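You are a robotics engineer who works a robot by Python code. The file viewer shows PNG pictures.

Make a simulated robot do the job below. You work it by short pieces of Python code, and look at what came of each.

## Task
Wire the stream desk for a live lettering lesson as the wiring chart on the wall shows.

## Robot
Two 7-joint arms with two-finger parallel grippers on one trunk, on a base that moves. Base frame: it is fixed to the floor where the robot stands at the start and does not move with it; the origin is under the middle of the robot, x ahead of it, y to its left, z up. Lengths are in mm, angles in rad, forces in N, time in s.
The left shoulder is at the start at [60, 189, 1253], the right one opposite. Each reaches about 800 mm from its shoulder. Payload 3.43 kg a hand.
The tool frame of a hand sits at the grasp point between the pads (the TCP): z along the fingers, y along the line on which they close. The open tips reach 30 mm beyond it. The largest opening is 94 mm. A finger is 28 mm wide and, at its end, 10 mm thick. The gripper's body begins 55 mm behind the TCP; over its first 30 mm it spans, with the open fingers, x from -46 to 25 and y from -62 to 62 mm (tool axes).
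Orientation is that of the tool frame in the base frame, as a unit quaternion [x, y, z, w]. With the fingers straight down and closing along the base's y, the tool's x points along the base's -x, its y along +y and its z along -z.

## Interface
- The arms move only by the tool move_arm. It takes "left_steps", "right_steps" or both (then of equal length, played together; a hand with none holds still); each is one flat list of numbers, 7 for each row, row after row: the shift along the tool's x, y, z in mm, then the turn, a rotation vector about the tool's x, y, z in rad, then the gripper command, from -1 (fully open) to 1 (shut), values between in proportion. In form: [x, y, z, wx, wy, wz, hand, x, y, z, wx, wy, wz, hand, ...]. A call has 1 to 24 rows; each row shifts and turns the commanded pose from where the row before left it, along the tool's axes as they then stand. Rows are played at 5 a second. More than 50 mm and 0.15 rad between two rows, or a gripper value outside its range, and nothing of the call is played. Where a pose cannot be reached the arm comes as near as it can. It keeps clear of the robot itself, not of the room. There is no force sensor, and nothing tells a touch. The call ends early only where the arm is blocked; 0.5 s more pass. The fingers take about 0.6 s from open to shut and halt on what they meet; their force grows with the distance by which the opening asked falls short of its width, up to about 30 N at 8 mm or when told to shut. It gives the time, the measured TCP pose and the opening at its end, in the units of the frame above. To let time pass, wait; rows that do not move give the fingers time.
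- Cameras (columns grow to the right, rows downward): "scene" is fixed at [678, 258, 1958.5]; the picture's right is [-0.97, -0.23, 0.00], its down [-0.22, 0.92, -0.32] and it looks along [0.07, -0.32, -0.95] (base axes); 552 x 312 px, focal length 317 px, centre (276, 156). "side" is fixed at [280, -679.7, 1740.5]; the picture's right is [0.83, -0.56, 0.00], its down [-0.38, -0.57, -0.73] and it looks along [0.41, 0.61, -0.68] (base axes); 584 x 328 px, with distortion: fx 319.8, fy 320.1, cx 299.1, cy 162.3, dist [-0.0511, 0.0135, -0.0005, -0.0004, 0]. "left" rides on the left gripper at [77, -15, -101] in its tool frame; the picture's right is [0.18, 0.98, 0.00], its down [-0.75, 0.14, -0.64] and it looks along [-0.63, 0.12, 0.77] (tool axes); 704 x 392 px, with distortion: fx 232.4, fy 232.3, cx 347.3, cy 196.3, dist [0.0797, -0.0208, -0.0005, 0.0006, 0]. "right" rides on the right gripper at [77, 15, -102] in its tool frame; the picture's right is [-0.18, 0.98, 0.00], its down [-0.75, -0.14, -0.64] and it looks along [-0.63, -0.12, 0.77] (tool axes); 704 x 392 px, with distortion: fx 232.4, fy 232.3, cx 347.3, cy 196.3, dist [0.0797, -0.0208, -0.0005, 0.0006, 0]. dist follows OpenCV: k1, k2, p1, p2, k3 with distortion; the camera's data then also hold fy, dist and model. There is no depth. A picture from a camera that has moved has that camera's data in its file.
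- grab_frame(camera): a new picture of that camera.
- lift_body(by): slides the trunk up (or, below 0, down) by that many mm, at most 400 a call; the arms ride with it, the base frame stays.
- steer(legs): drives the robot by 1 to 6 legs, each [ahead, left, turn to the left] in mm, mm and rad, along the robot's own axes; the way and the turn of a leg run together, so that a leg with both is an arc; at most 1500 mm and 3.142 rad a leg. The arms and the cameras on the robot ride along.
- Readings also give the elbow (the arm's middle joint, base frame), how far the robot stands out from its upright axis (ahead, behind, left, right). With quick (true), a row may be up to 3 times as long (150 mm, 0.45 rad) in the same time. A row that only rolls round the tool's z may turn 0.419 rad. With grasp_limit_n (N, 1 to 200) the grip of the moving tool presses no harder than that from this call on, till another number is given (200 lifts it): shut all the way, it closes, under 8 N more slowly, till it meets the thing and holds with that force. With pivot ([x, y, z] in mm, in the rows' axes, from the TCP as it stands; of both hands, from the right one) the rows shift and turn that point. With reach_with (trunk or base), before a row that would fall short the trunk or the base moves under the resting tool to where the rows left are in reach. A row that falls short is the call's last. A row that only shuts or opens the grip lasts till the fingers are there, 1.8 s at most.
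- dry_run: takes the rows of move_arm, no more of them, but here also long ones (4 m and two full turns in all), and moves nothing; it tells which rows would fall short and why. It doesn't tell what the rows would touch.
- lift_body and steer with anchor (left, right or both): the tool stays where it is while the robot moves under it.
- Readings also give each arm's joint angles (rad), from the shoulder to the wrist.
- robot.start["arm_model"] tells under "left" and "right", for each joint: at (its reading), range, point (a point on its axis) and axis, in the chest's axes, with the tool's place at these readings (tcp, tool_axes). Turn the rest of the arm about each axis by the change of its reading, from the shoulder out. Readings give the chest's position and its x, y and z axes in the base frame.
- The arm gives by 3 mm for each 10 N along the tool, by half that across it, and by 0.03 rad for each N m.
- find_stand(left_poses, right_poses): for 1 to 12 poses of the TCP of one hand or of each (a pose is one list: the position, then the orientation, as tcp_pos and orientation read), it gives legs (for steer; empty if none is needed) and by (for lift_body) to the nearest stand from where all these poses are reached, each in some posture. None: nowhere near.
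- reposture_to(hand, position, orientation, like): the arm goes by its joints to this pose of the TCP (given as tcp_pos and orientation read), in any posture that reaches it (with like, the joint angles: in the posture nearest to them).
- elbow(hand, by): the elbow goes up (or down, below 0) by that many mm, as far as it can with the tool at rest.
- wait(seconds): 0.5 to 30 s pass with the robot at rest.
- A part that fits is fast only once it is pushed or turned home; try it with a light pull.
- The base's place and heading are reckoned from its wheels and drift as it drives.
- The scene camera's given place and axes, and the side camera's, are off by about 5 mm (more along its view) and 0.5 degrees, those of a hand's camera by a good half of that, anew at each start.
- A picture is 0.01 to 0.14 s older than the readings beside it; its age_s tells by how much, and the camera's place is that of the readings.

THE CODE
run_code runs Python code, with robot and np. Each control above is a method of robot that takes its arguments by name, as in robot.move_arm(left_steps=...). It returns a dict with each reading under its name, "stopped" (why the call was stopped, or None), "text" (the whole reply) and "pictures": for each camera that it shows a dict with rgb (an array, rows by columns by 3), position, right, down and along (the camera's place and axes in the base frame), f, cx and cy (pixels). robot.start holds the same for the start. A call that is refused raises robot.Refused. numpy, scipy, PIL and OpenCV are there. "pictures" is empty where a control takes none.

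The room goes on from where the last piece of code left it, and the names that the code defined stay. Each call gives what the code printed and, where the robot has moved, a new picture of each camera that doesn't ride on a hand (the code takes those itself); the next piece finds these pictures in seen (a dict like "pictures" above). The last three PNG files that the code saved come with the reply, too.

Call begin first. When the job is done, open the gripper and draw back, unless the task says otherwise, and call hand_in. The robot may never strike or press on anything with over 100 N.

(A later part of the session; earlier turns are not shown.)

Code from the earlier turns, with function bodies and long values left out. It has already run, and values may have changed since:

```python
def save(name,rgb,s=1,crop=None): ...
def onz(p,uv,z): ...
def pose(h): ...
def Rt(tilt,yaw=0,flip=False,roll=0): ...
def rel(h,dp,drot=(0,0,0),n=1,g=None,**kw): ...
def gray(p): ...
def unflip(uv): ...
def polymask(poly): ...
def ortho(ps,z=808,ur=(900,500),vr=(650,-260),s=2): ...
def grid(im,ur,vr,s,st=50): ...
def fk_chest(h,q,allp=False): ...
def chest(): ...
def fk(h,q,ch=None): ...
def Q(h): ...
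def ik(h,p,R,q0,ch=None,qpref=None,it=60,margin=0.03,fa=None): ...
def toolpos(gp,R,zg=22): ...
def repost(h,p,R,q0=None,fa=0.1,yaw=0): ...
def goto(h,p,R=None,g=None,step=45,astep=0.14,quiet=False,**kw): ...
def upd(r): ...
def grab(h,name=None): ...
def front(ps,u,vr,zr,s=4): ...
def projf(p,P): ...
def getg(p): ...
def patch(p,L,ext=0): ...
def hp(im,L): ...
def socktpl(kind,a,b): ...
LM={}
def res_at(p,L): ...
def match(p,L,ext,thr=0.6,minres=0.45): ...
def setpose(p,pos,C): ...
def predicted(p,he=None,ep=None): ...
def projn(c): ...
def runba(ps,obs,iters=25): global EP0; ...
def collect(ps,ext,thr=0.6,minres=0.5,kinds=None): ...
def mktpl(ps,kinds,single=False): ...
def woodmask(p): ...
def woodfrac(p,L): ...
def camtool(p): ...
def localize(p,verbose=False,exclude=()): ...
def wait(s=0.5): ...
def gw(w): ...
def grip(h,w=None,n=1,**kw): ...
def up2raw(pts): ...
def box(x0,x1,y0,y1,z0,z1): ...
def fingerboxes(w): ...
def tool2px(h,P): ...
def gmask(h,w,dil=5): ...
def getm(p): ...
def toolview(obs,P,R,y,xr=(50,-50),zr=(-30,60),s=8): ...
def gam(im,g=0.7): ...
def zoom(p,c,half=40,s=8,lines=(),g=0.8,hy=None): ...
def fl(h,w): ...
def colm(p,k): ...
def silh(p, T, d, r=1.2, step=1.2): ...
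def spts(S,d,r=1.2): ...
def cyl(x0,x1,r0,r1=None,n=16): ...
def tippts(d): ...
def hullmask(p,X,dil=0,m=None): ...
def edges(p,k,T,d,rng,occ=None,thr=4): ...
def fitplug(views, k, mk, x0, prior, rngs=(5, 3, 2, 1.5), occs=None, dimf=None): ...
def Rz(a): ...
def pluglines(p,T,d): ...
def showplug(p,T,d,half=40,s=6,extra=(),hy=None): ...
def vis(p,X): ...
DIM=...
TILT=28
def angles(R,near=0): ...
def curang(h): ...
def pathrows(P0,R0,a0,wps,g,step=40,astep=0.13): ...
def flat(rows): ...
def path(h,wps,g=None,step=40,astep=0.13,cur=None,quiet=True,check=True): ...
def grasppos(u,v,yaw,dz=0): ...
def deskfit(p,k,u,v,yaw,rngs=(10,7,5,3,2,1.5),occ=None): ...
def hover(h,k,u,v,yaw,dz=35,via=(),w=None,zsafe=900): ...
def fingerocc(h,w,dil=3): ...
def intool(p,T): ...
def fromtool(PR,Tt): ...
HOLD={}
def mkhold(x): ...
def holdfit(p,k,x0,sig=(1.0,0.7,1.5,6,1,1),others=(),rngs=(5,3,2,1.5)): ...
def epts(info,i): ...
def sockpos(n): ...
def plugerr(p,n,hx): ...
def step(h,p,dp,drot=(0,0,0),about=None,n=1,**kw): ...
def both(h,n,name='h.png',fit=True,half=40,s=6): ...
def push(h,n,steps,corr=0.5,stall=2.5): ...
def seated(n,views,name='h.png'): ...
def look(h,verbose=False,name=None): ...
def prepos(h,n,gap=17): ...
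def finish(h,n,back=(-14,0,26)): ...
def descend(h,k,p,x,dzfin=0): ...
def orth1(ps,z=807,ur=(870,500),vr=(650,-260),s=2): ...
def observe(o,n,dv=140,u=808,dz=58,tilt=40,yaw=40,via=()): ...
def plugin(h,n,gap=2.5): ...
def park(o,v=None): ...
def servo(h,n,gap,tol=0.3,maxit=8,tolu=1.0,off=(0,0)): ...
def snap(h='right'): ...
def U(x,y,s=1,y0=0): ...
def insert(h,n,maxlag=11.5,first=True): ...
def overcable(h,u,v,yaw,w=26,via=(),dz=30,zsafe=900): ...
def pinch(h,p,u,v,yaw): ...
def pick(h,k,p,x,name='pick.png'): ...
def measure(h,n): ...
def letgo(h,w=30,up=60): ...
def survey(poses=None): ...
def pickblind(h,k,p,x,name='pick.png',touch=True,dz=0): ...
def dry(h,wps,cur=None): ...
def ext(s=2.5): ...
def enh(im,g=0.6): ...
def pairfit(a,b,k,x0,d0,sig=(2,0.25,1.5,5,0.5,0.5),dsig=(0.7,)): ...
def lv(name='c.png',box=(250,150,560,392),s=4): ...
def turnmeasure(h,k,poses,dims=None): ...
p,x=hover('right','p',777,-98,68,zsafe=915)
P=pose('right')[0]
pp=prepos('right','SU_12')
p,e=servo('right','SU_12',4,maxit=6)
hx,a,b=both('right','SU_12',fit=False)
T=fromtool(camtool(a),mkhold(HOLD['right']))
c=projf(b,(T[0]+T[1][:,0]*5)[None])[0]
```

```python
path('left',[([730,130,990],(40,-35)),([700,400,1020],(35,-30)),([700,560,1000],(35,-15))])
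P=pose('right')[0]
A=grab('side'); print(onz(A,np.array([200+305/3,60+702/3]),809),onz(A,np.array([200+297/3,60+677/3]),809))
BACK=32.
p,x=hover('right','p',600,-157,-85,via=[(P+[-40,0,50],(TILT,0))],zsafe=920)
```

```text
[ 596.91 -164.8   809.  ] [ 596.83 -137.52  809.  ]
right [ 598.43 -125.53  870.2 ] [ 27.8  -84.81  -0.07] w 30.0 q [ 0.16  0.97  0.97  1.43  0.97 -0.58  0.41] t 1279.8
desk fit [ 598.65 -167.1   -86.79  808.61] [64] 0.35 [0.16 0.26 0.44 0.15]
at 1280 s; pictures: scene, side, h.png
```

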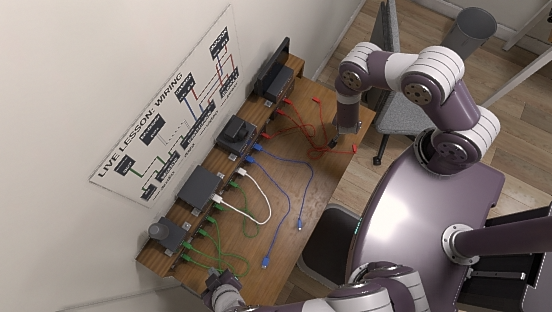

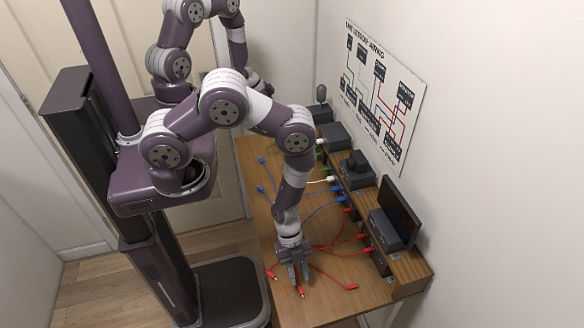

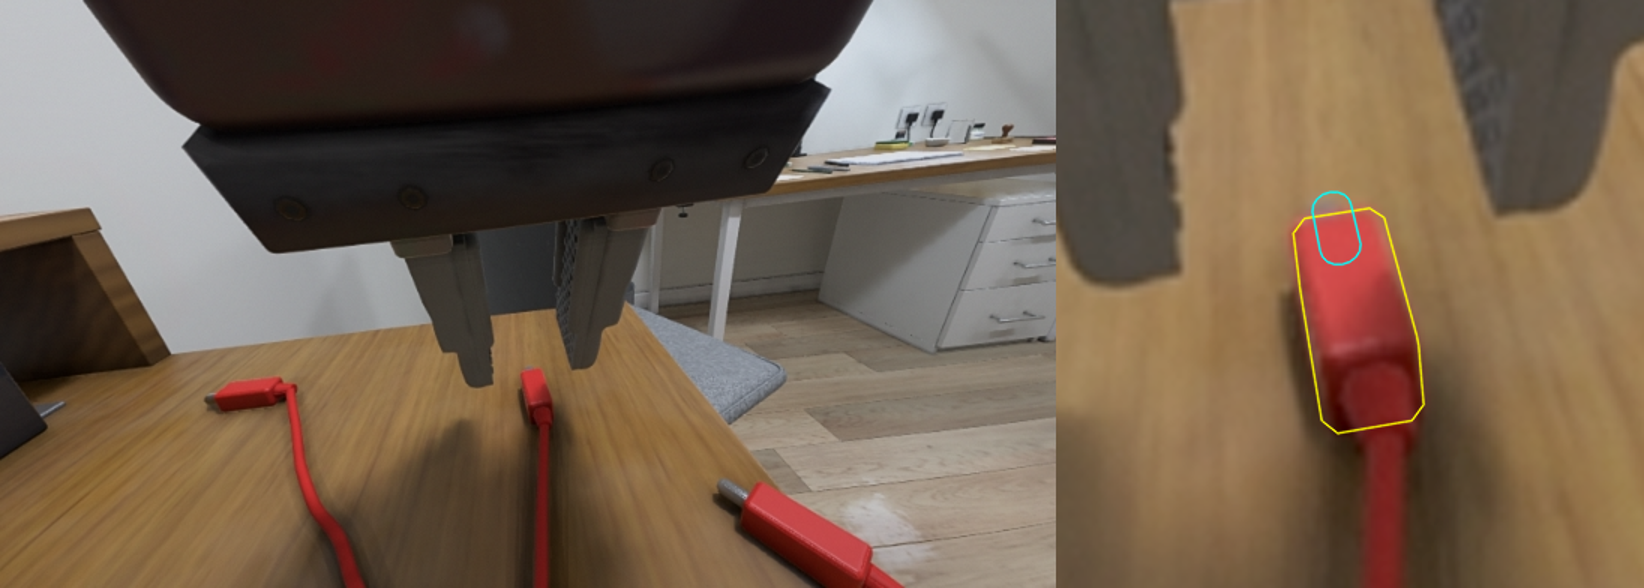

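```python
pick('right','p',p,x)
wp=[([610,-135,880],(TILT,-85)),([660,-140,960],(TILT,-80)),([700,-120,1050],(35,-75))]
print(dry('right',wp))
path('right',wp,step=12,quiet=False); wait(); ext()
```

```text
desk fit [ 599.36 -167.85  -87.27  808.6 ] [63] 0.46 [0.14 0.31 0.38 0.15]
to go (along, left, up) [-1.81  1.24 -4.89]
reading vs touch -0.9
desk fit [ 598.47 -169.24  -87.    808.61] [64] 0.29 [0.13 0.33 0.39 0.15]
left over [ 1.28 -1.25  1.  ] yaw 0.4
closed 10.8 hold [ 33.31   0.85 -24.96   0.     0.     0.  ]
ok
right [ 701.78 -121.09 1051.6 ] [ 34.92 -75.33  -0.09] w 10.8 q [ 0.05  0.62  0.54  1.85  1.45 -0.58 -0.22] t 1290.2
at 1291 s; pictures: scene, side, pick.png, b.png
```

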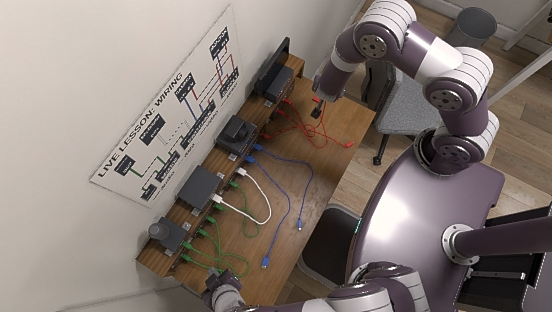

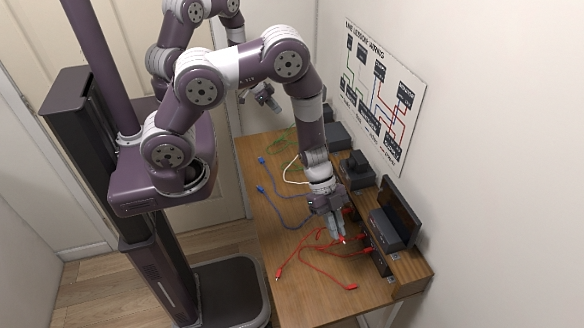

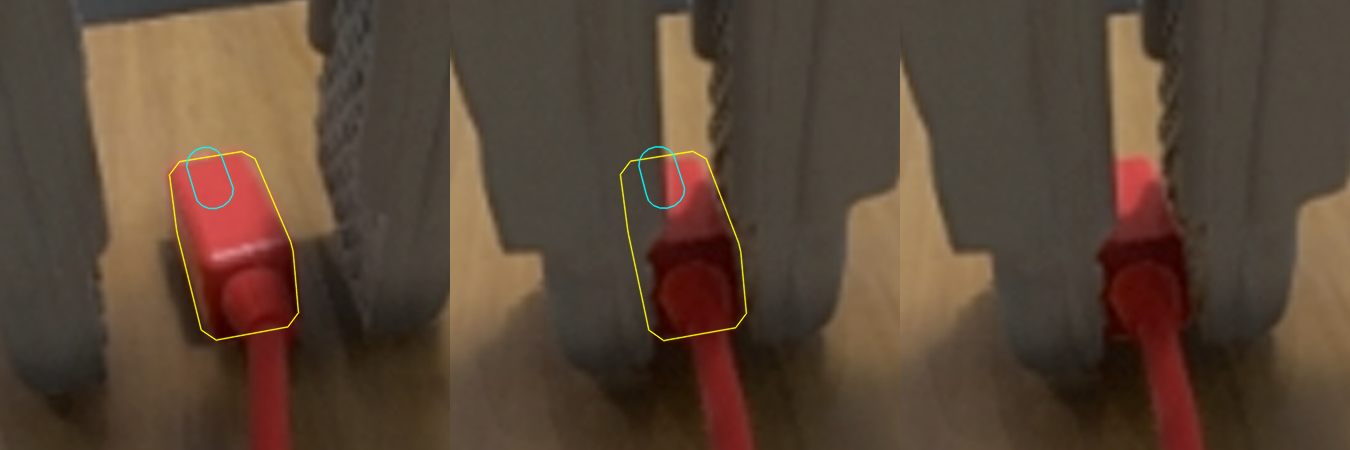

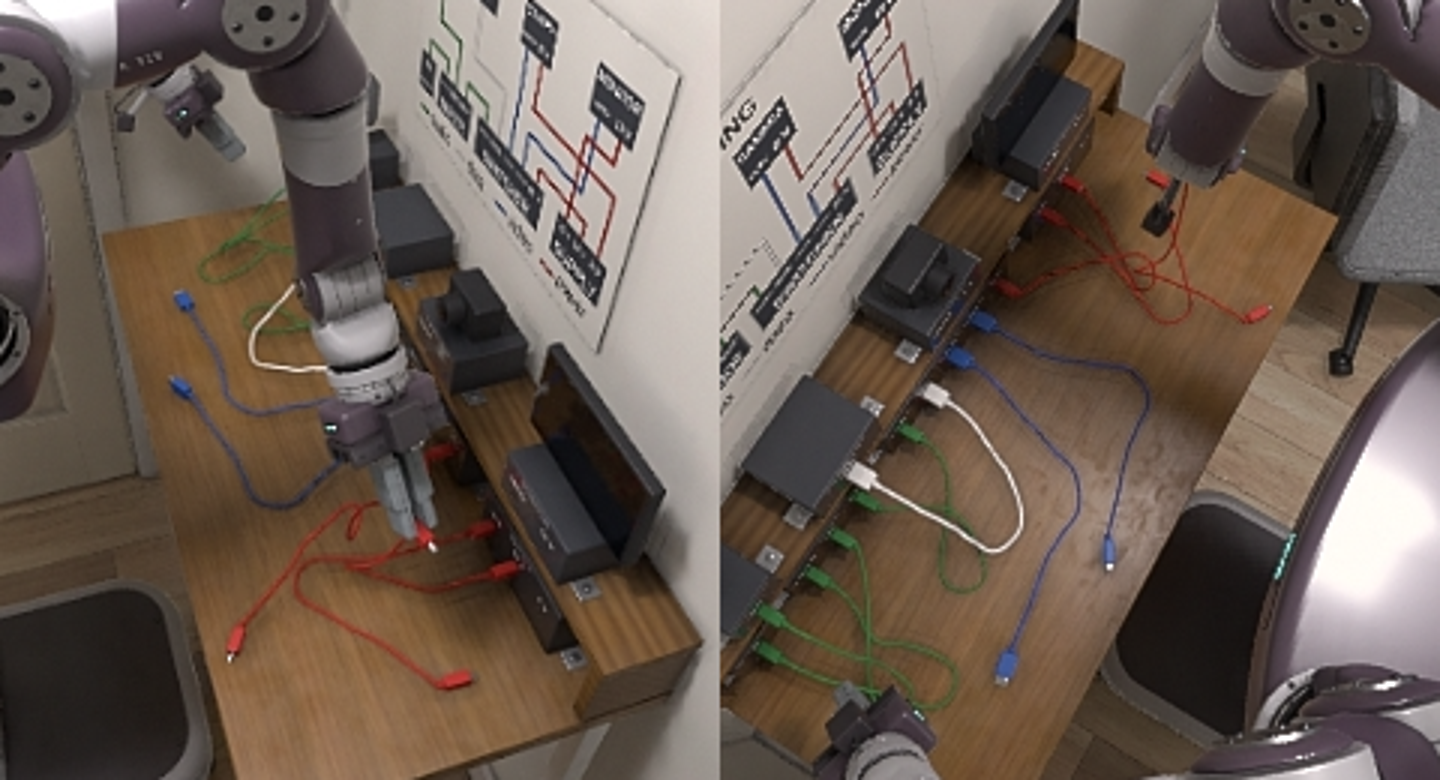

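```python
wp=[([680,-110,1150],(45,-75)),([650,-110,1240],(55,-80)),([640,-100,1300],(62,-85))]
print(dry('right',wp))
print(dry('right',wp+[([620,20,1300],(62,-90)),([590,90,1285],(62,-95))]))
path('right',wp,step=12,quiet=False); wait(2); ext()
```

```text
ok
ok
right [ 638.72  -99.34 1298.3 ] [ 61.81 -84.68  -0.05] w 10.8 q [-0.26  0.13  0.27  2.22  1.97 -1.23 -0.54] t 1295.9
at 1298 s; pictures: scene, side, b.png
```

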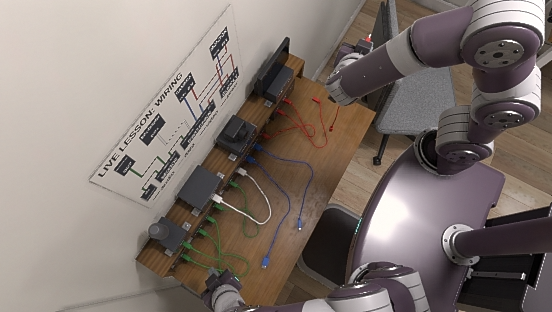

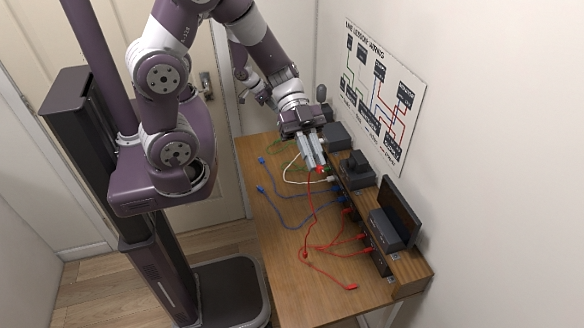

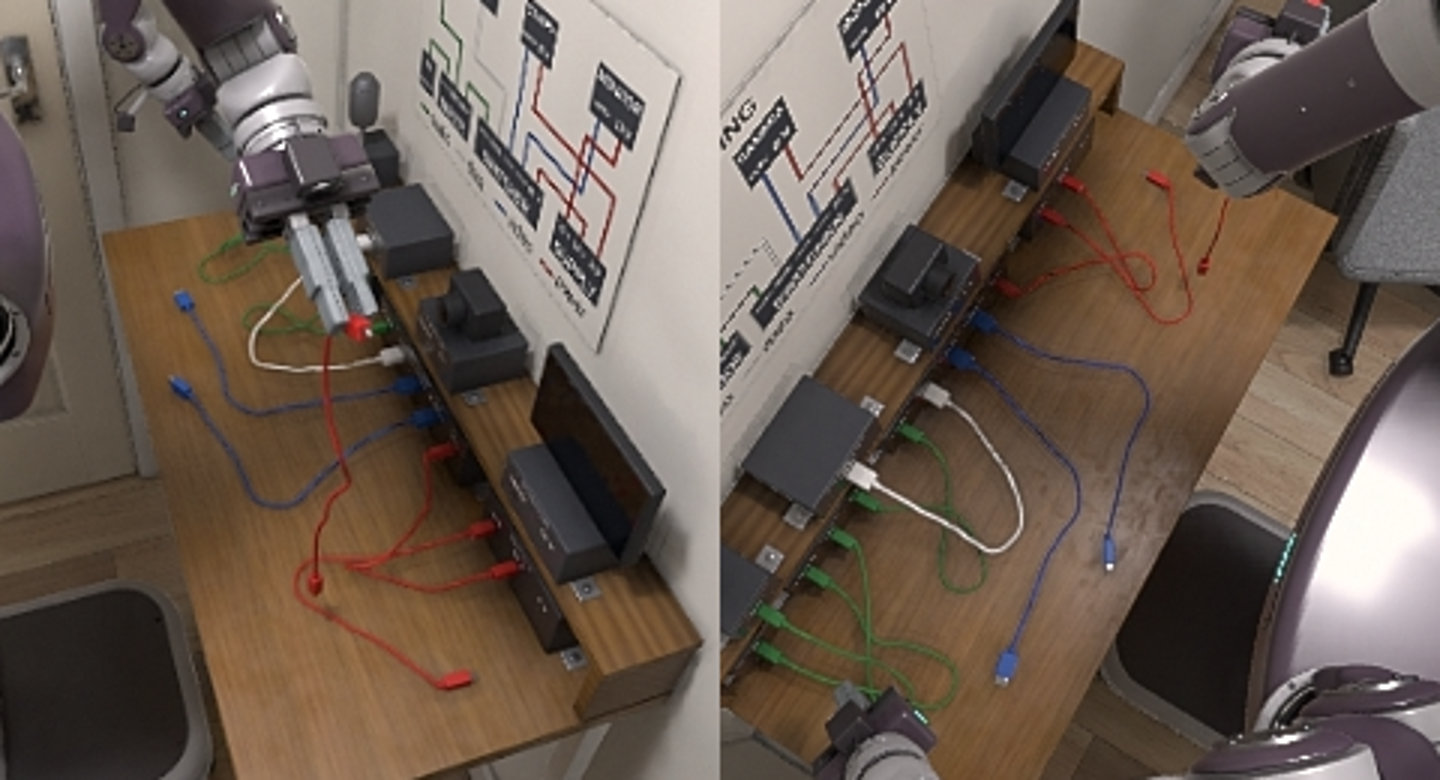

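```python
wp=[([620,20,1300],(62,-90)),([585,115,1280],(62,-95))]
wp2=[([585,110,1258],(60,-95)),([585,60,1228],(58,-95)),([585,-10,1185],(52,-95)),([590,-105,1095],(42,-90)),([612,-185,1020],(34,-65)),([690,-190,940],(TILT,-20)),([775,-170,884],(TILT,10))]
print(dry('right',wp+wp2))
path('right',wp,step=15); wait(1.5)
path('right',wp2[:4],step=12,quiet=False); wait(); ext()
```

```text
ok
right [ 589.46 -106.21 1093.5 ] [ 41.76 -90.03  -0.09] w 10.6 q [-0.09  0.36  0.72  2.1   1.64 -0.73  0.04] t 1309.2
at 1310 s; pictures: scene, side, b.png
```

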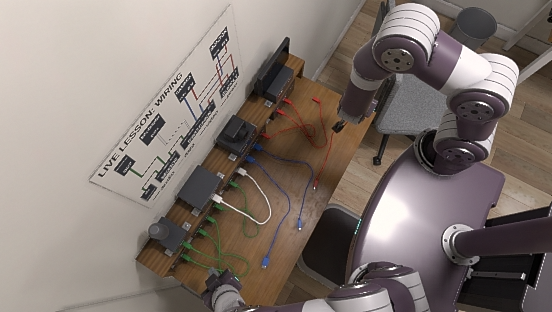

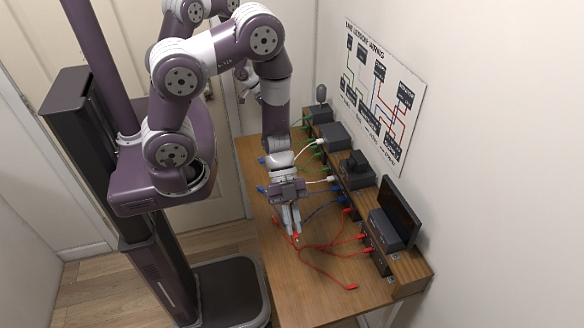

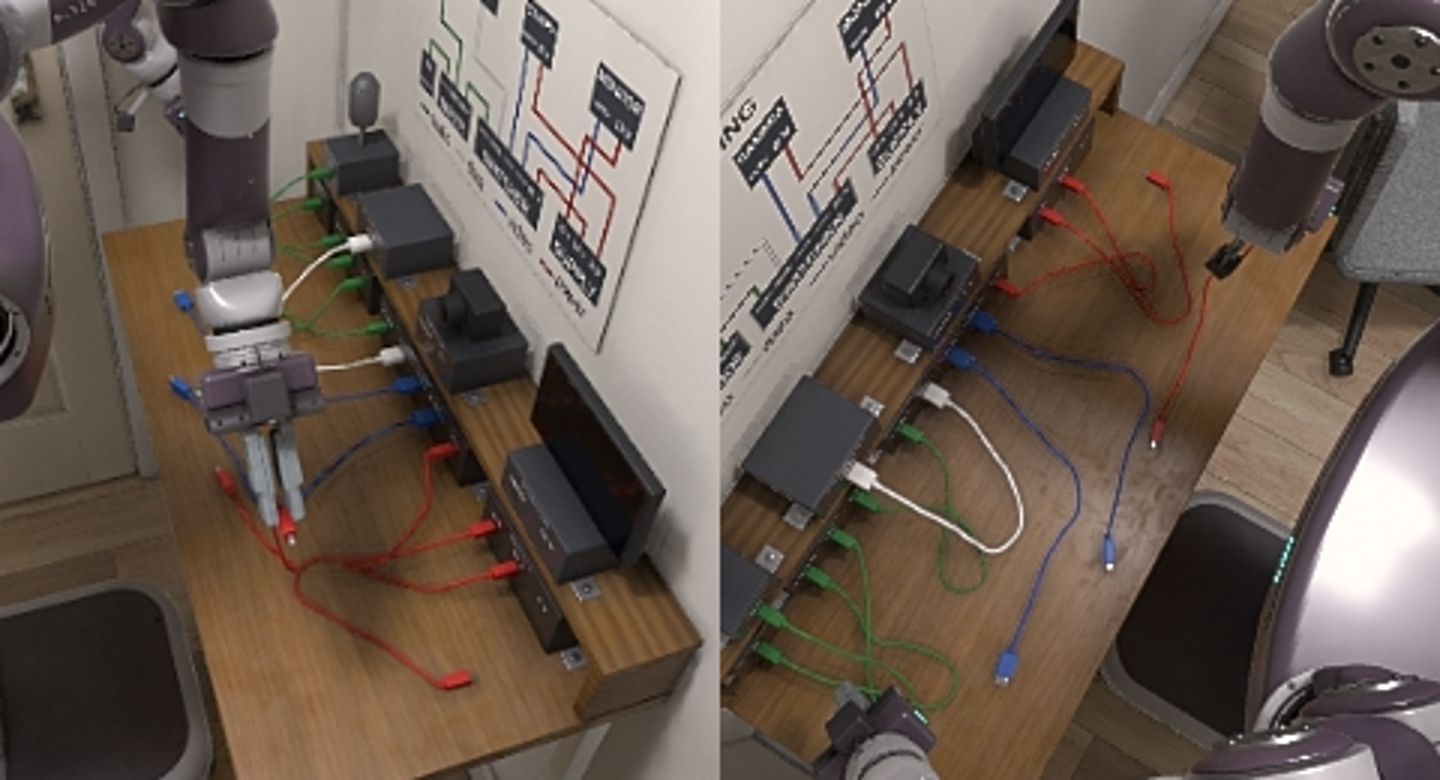

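```python
path('right',wp2[4:],step=12,quiet=False); wait()
observe('left','SU_8',dv=165,dz=66,u=795,via=[([700,400,1020],(35,-30)),([725,130,990],(40,-35))])
X=turnmeasure('right','p',[([780,-170,880],12),([772,-172,884],26)]); ext()
```

```text
right [ 774.77 -170.02  884.6 ] [28.07 10.12  0.08] w 10.6 q [ 0.55  1.18  0.55  1.25 -1.   -0.37  0.32] t 1317.1
left [793.51   8.04 908.4 ] [ 40.02 -40.02   0.35] w 0.1 q [-0.71  1.27  0.58  0.82  0.05 -0.23 -0.04] t 1321.4
loc 4 10 [0.58 0.09 0.38] [0.08 0.08 0.15]
[ 33.77   1.01 -25.74  -2.89  -0.03  -0.02  11.88] [6, 31] 0.13 [0.16 0.2  0.17 1.1  0.5  0.49 0.22]
loc 3 10 [0.78 0.19 0.48] [0.08 0.08 0.15]
[ 33.53   0.96 -25.56  -2.08   0.01   0.02  11.58] [5, 36] 0.12 [0.19 0.2  0.16 0.89 0.5  0.5  0.19]
at 1325 s; pictures: scene, side, z.png, b.png
```

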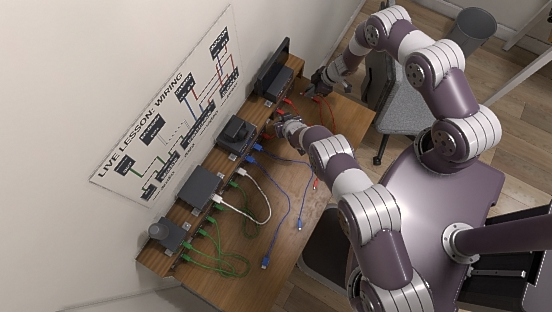

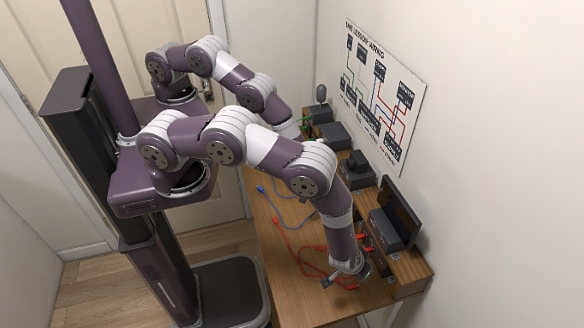

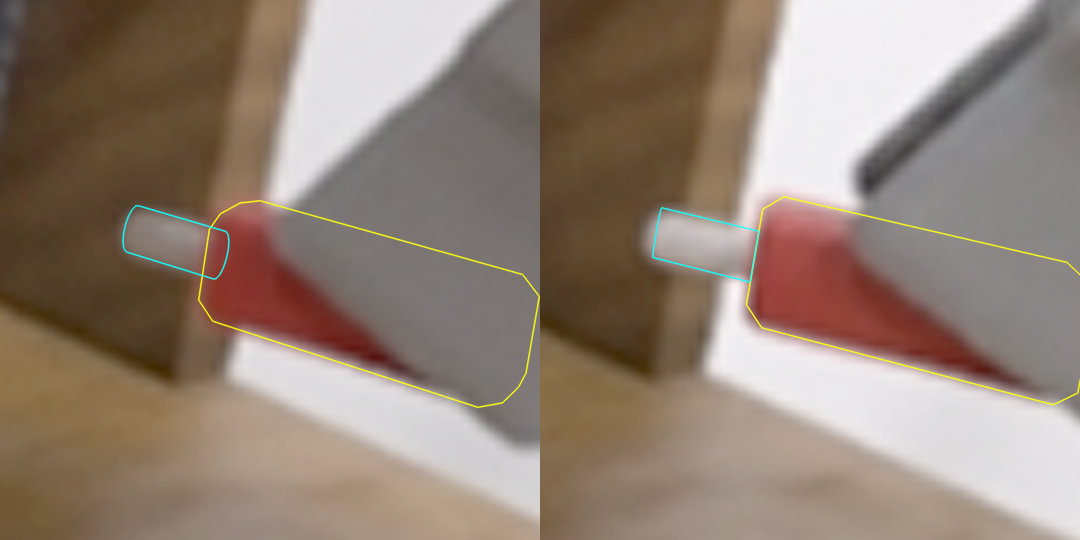

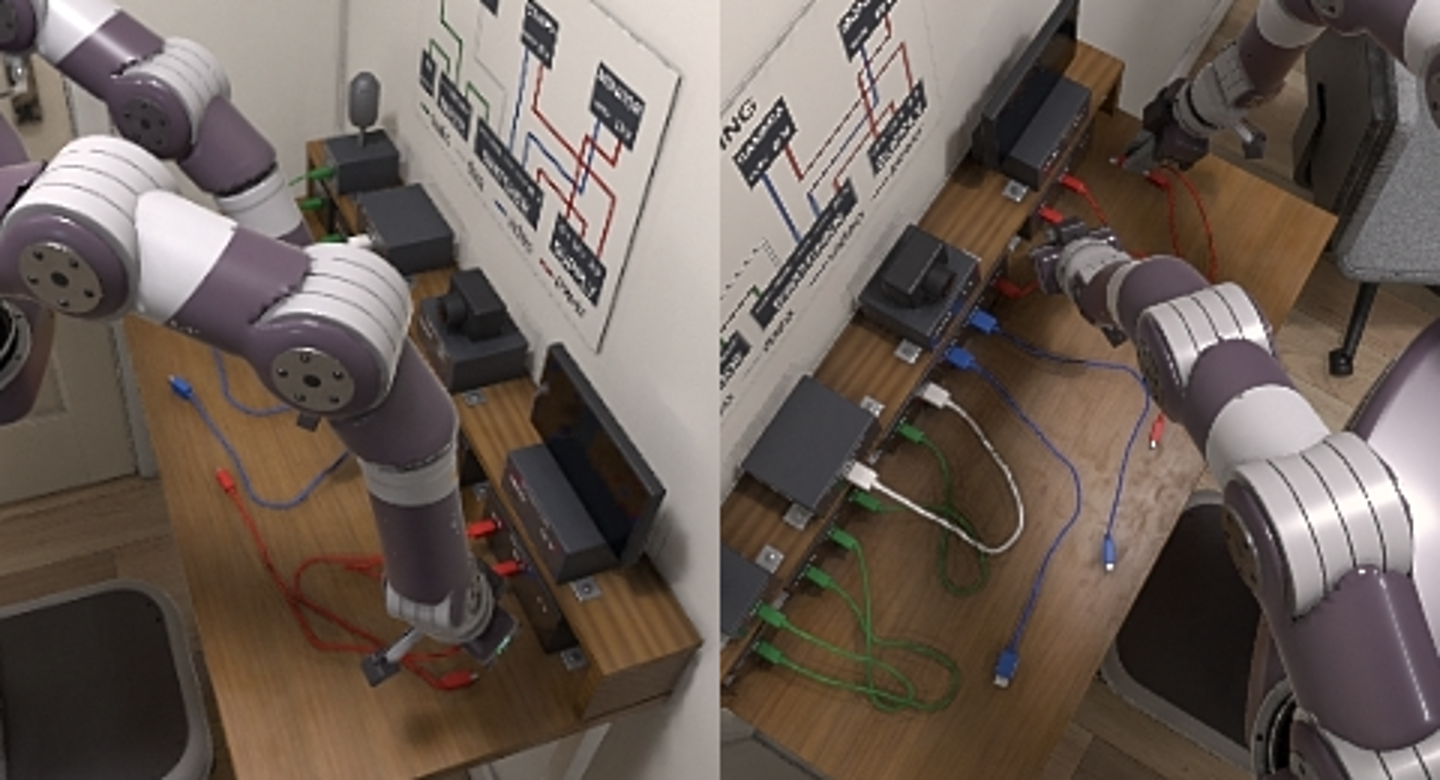

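```python
HOLD['right']=np.array([33.7,0.85,-25.65,-2.4,0,0])
pp=prepos('right','SU_8')
path('right',[([780,-160,876],(TILT,0)),(pp,(TILT,0))],step=12); wait()
p,e=servo('right','SU_8',5,maxit=6); print(p['ob'])
hx,a,b=both('right','SU_8',fit=True)
T=fromtool(camtool(a),mkhold(HOLD['right'])); c=projf(b,(T[0]+T[1][:,0]*5)[None])[0]
save('z.png',enh(np.hstack([zoom(b,c,24,14,pluglines(b,T,DIM['p'])),zoom(b,c,24,14)]),0.7)); save('r.png',np.hstack([a['rgb'][::-1,::-1],b['rgb'][::-1,::-1]]),1.2)
```

```text
servo 6 [-4.24 -0.12 -0.18] rot [ 0.13 -0.04  0.08] loc 3 sd [0.42 0.4  0.33]
['SU_19_l', 'SU_12_l', 'tSUa']
hold fit [ 33.95   1.01 -25.92  -1.36  -0.04  -0.09] [6, 18] 0.24 [0.3  0.2  0.25 1.89 0.5  0.49]
tip err (array([-3.99,  0.03, -0.27]), array([ 0.04, -1.08,  0.03])) loc 3 10
at 1333 s; pictures: scene, side, h.png, z.png, r.png
```

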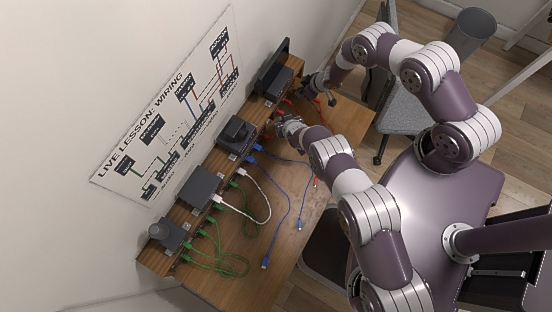

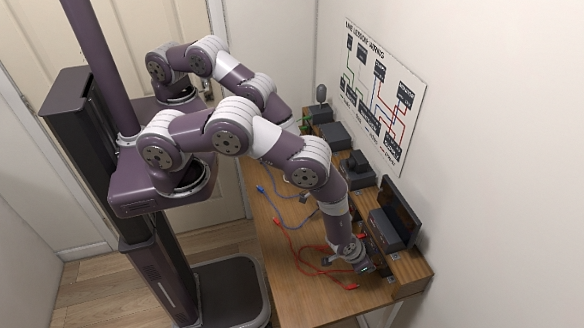

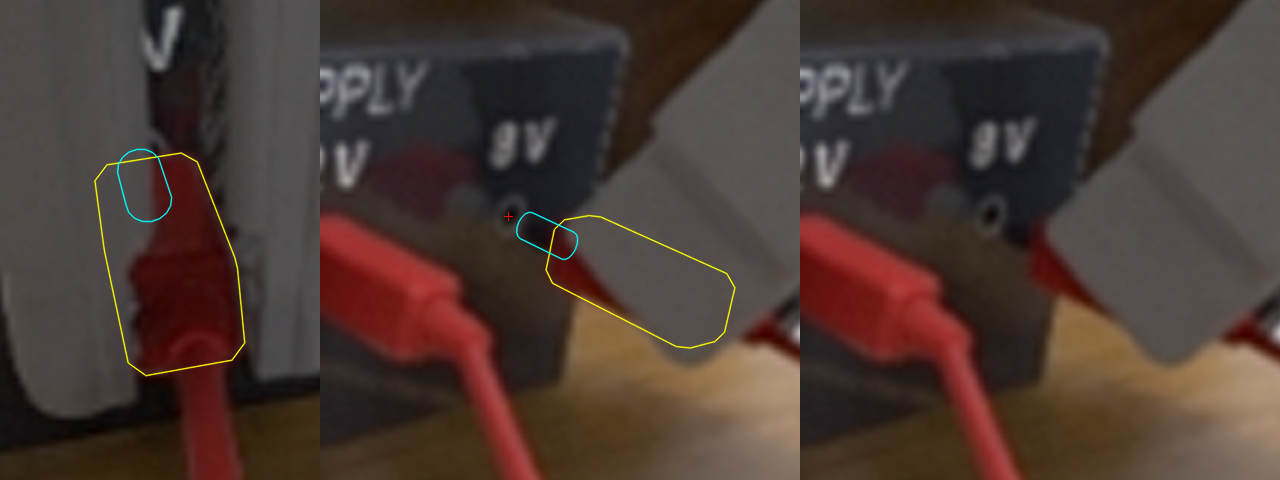

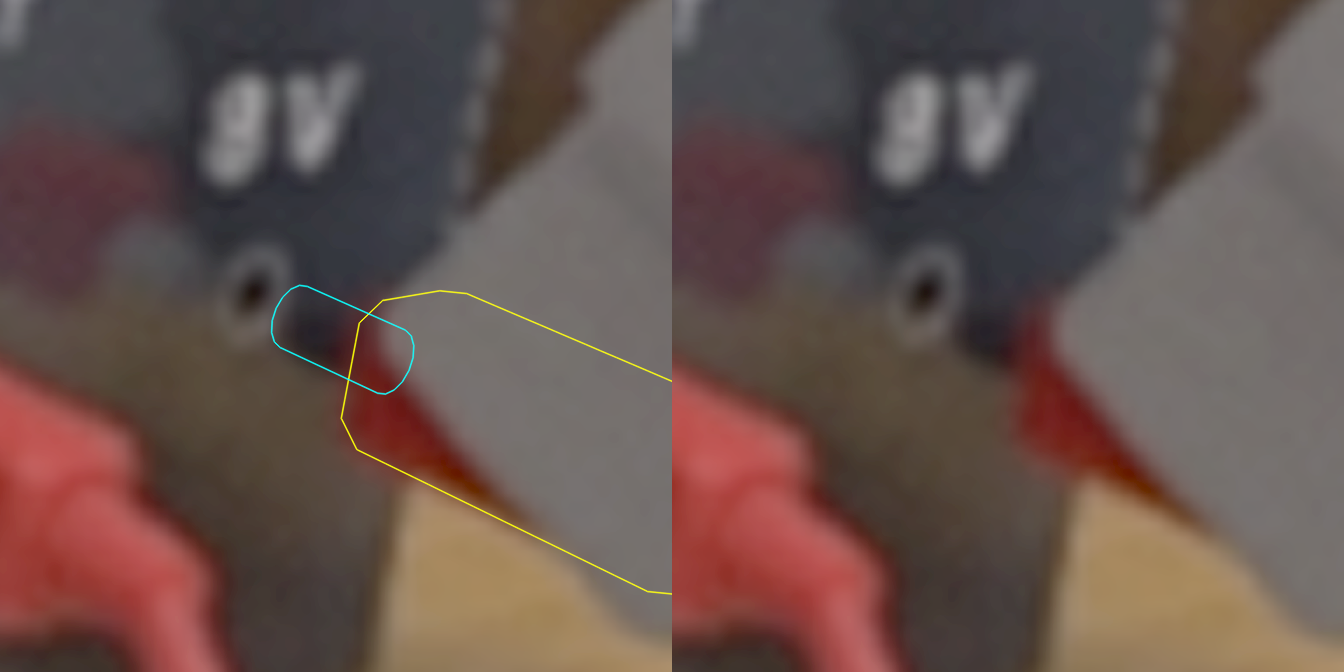

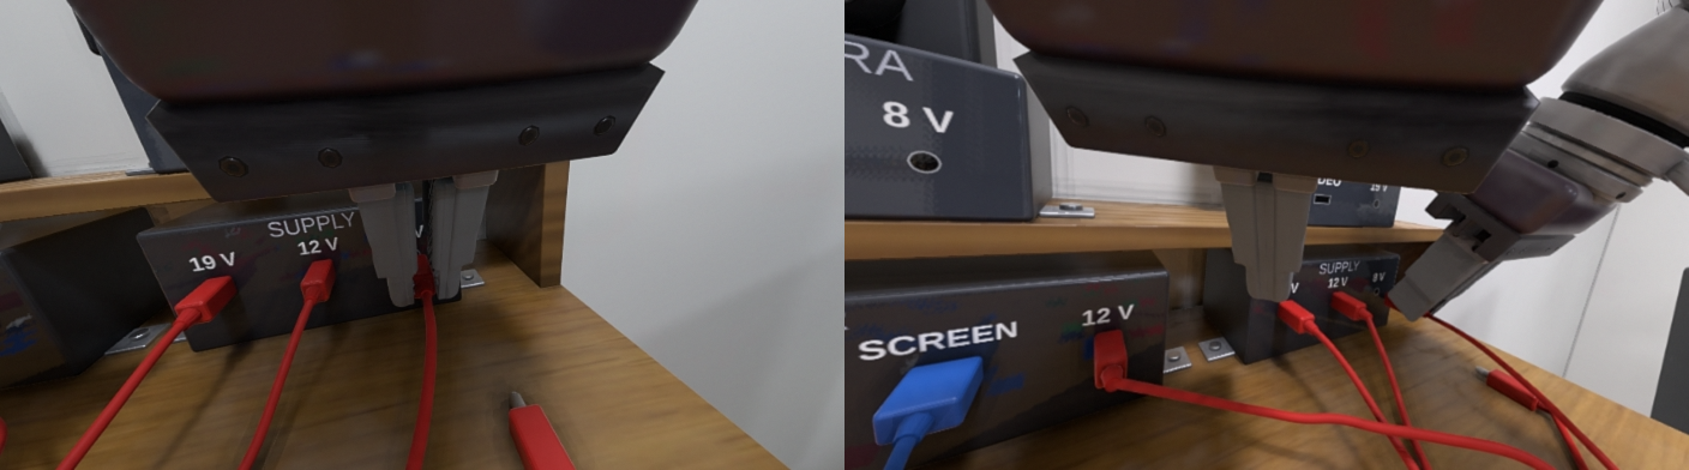

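```python
HOLD['right']=np.array([33.85,0.85,-25.8,-2.0,0,0])
plugin('right','SU_8')
```

```text
servo 1 [-2.51  0.13  0.08] rot [-0.07  0.15  0.15] loc 3 sd [0.41 0.39 0.33]
 push lag 1.3 tip [-1.34  0.06  0.32] rot [-0.07  0.2   0.01] loc 3 w 10.6
 push lag 1.8 tip [0.68 0.05 0.29] rot [-0.02  0.21  0.16] loc 3 w 10.6
 push lag 3.2 tip [ 1.78 -0.02  0.33] rot [0.08 0.26 0.16] loc 3 w 10.6
 push lag 4.1 tip [3.39 0.07 0.28] rot [0.02 0.38 0.12] loc 3 w 10.6
 push lag 5.6 tip [4.37 0.06 0.29] rot [-0.03  0.68 -0.01] loc 3 w 10.6
 push lag 4.1 tip [8.41 0.07 0.19] rot [-0.03  0.61  0.1 ] loc 3 w 10.6
 push lag 5.4 tip [8.61 0.04 0.14] rot [0.01 0.65 0.1 ] loc 3 w 10.6
 push lag 6.9 tip [8.57 0.03 0.15] rot [ 0.01  0.81 -0.03] loc 3 w 10.6
home True
pull [8.69 0.08 0.22] [ 0.   -0.09  0.24] moved 0.12
open (array([ 9.16, -0.42,  0.01]), array([-0.  ,  0.33, -0.38]))
SU_8 shoulder offset [-0.73 -0.08  0.51] rot [-2.04  0.91 -0.59] [59, 49] 0.15 [0.22 0.09 0.15]
at 1347 s; pictures: scene, side, h.png
```

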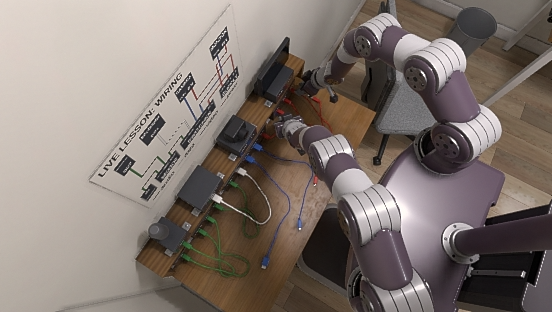

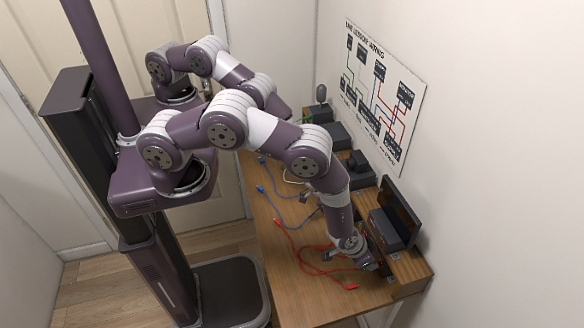

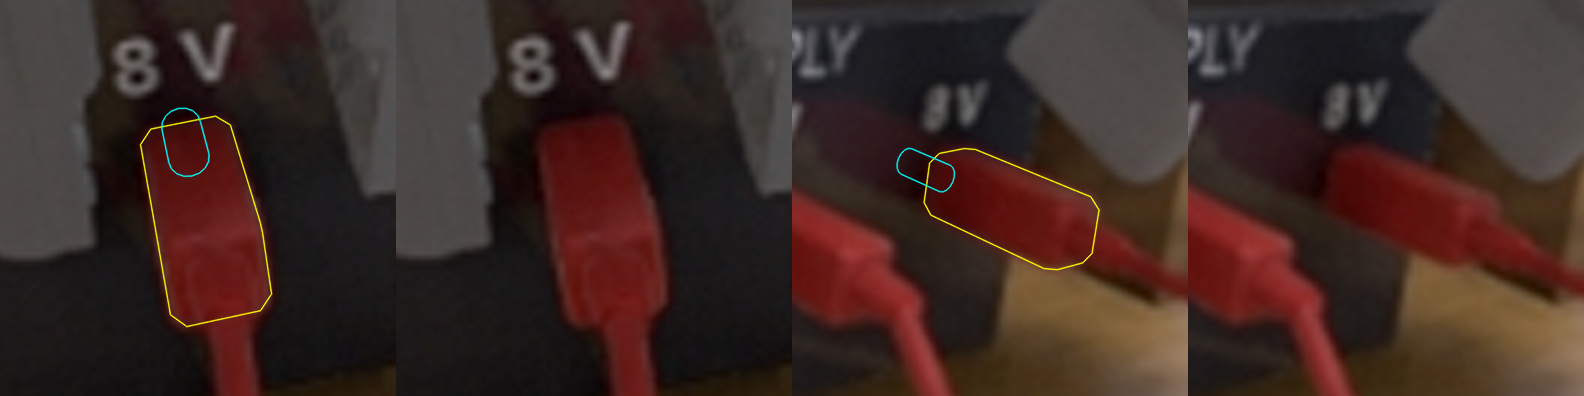

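```python
path('left',[([735,110,990],(40,-35)),([715,330,1010],(40,-10))])
P=pose('right')[0]
path('right',[(P+[-40,0,50],(TILT,0))])
A=grab('side'); print(onz(A,np.array([200+222/3,60+470/3]),809),onz(A,np.array([200+231/3,60+492/3]),809))
p,x=hover('right','p',574,135,97,via=[([640,-40,960],(TILT,60))],zsafe=920)
```

```text
[585.59 138.4  809.  ] [588.18 103.88 809.  ]
right [579.15 102.77 864.6 ] [28.09 96.96  0.02] w 29.7 q [ 0.01  0.99  0.95  1.44 -1.25 -0.52 -0.5 ] t 1356.3
desk fit [574.   135.    97.   808.65] [0] -1 [10.   10.   15.    0.15]
at 1357 s; pictures: scene, side, h.png
```

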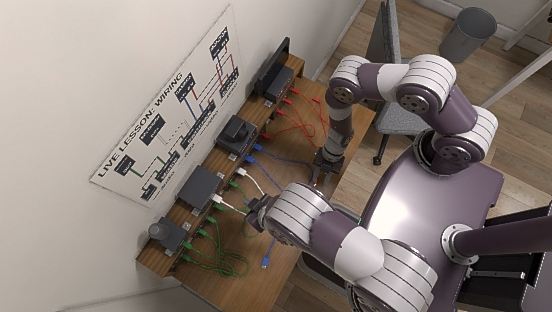

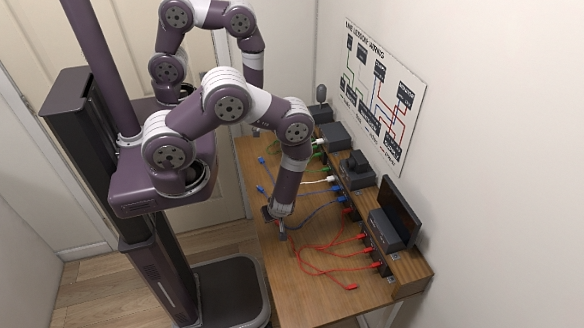

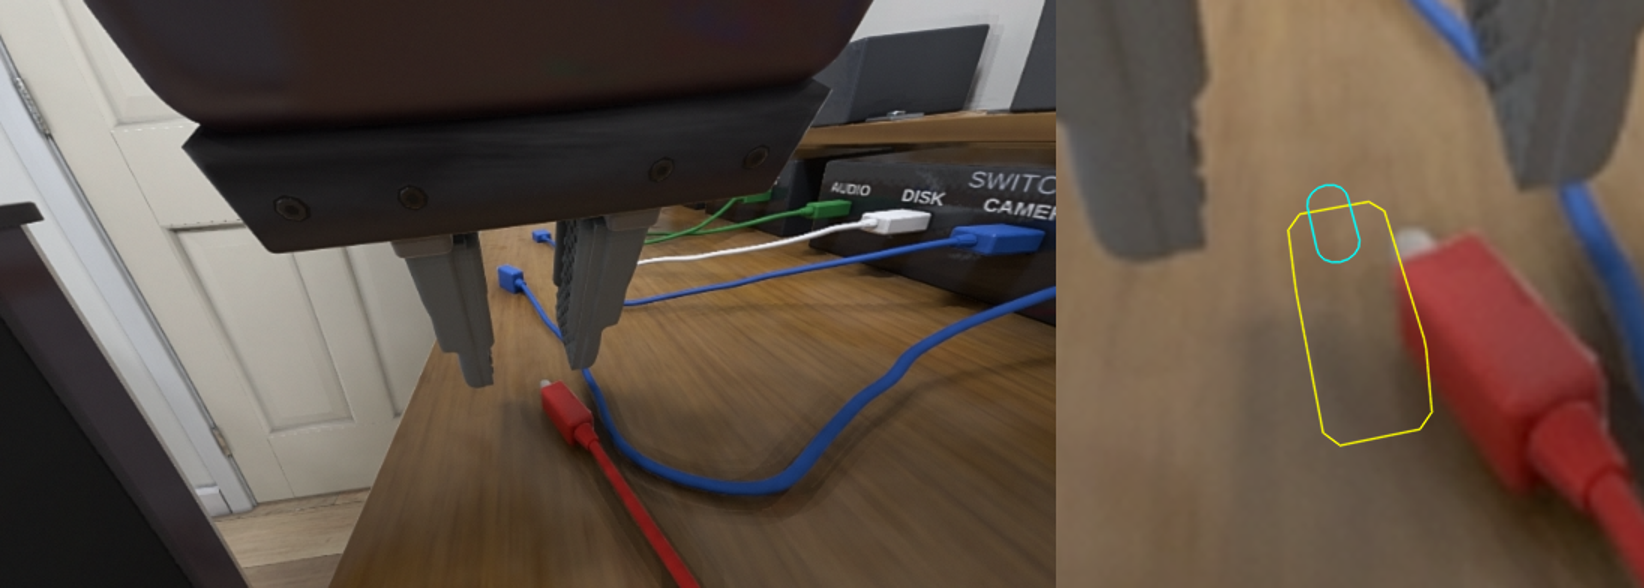

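```python
x,T,info=deskfit(p,'p',590,128,108)
path('right',[([585,110,920],(TILT,100))]); wait(); p2=look('right')
save('o.png',np.hstack([orth1([p],z=806,ur=(700,520),vr=(330,30),s=3),orth1([p2],z=806,ur=(700,520),vr=(330,30),s=3)]))
```

```text
desk fit [586.1  125.66 110.63 808.54] [76] 0.22 [0.09 0.21 0.37 0.15]
at 1358 s; pictures: scene, side, o.png
```

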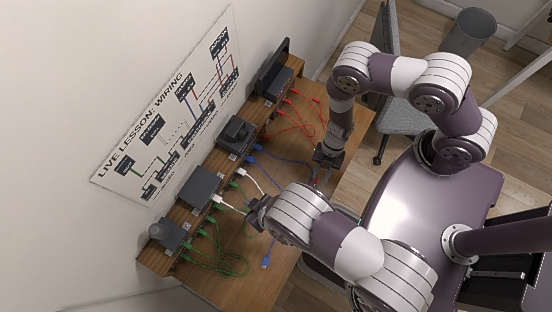

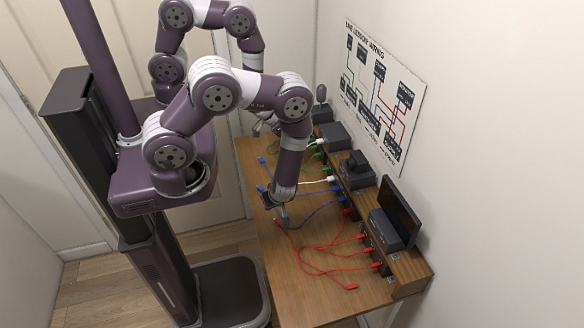

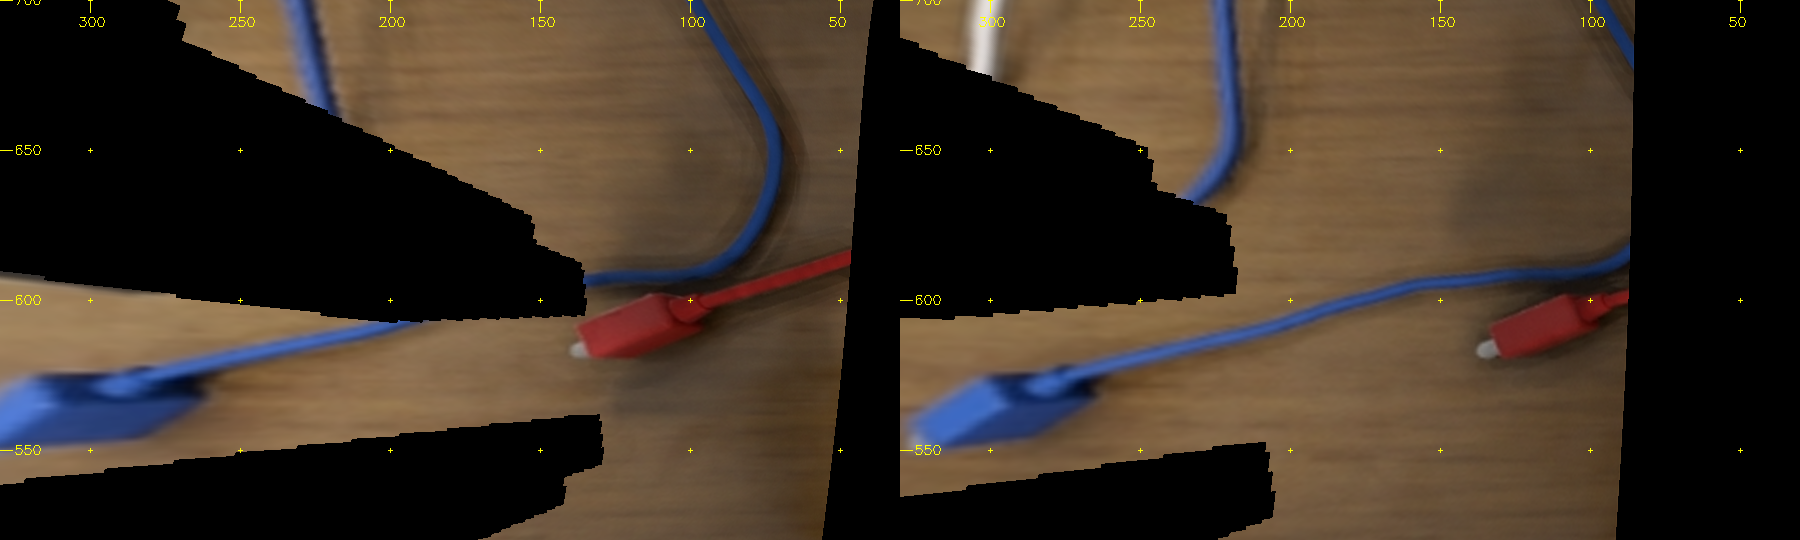

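```python
p=overcable('right',602,172,104,w=22,zsafe=900)
pinch('right',p,602,172,104)
path('right',[([603,170,840],(TILT,104)),([655,165,840],(TILT,115))],step=8,check=False); letgo('right',22,70)
path('right',[([600,130,925],(TILT,100))]); wait(); p2=look('right')
save('o.png',orth1([p2],z=806,ur=(720,520),vr=(400,30),s=3)); ext()
```

```text
right [603.94 167.82 864.3 ] [ 28.24 104.22   0.3 ] w 21.8 q [-0.24  1.08  0.76  1.42 -1.35 -0.5  -0.26] t 1359.2
pinched 2.0
at 1371 s; pictures: scene, side, h.png, o.png, b.png
```

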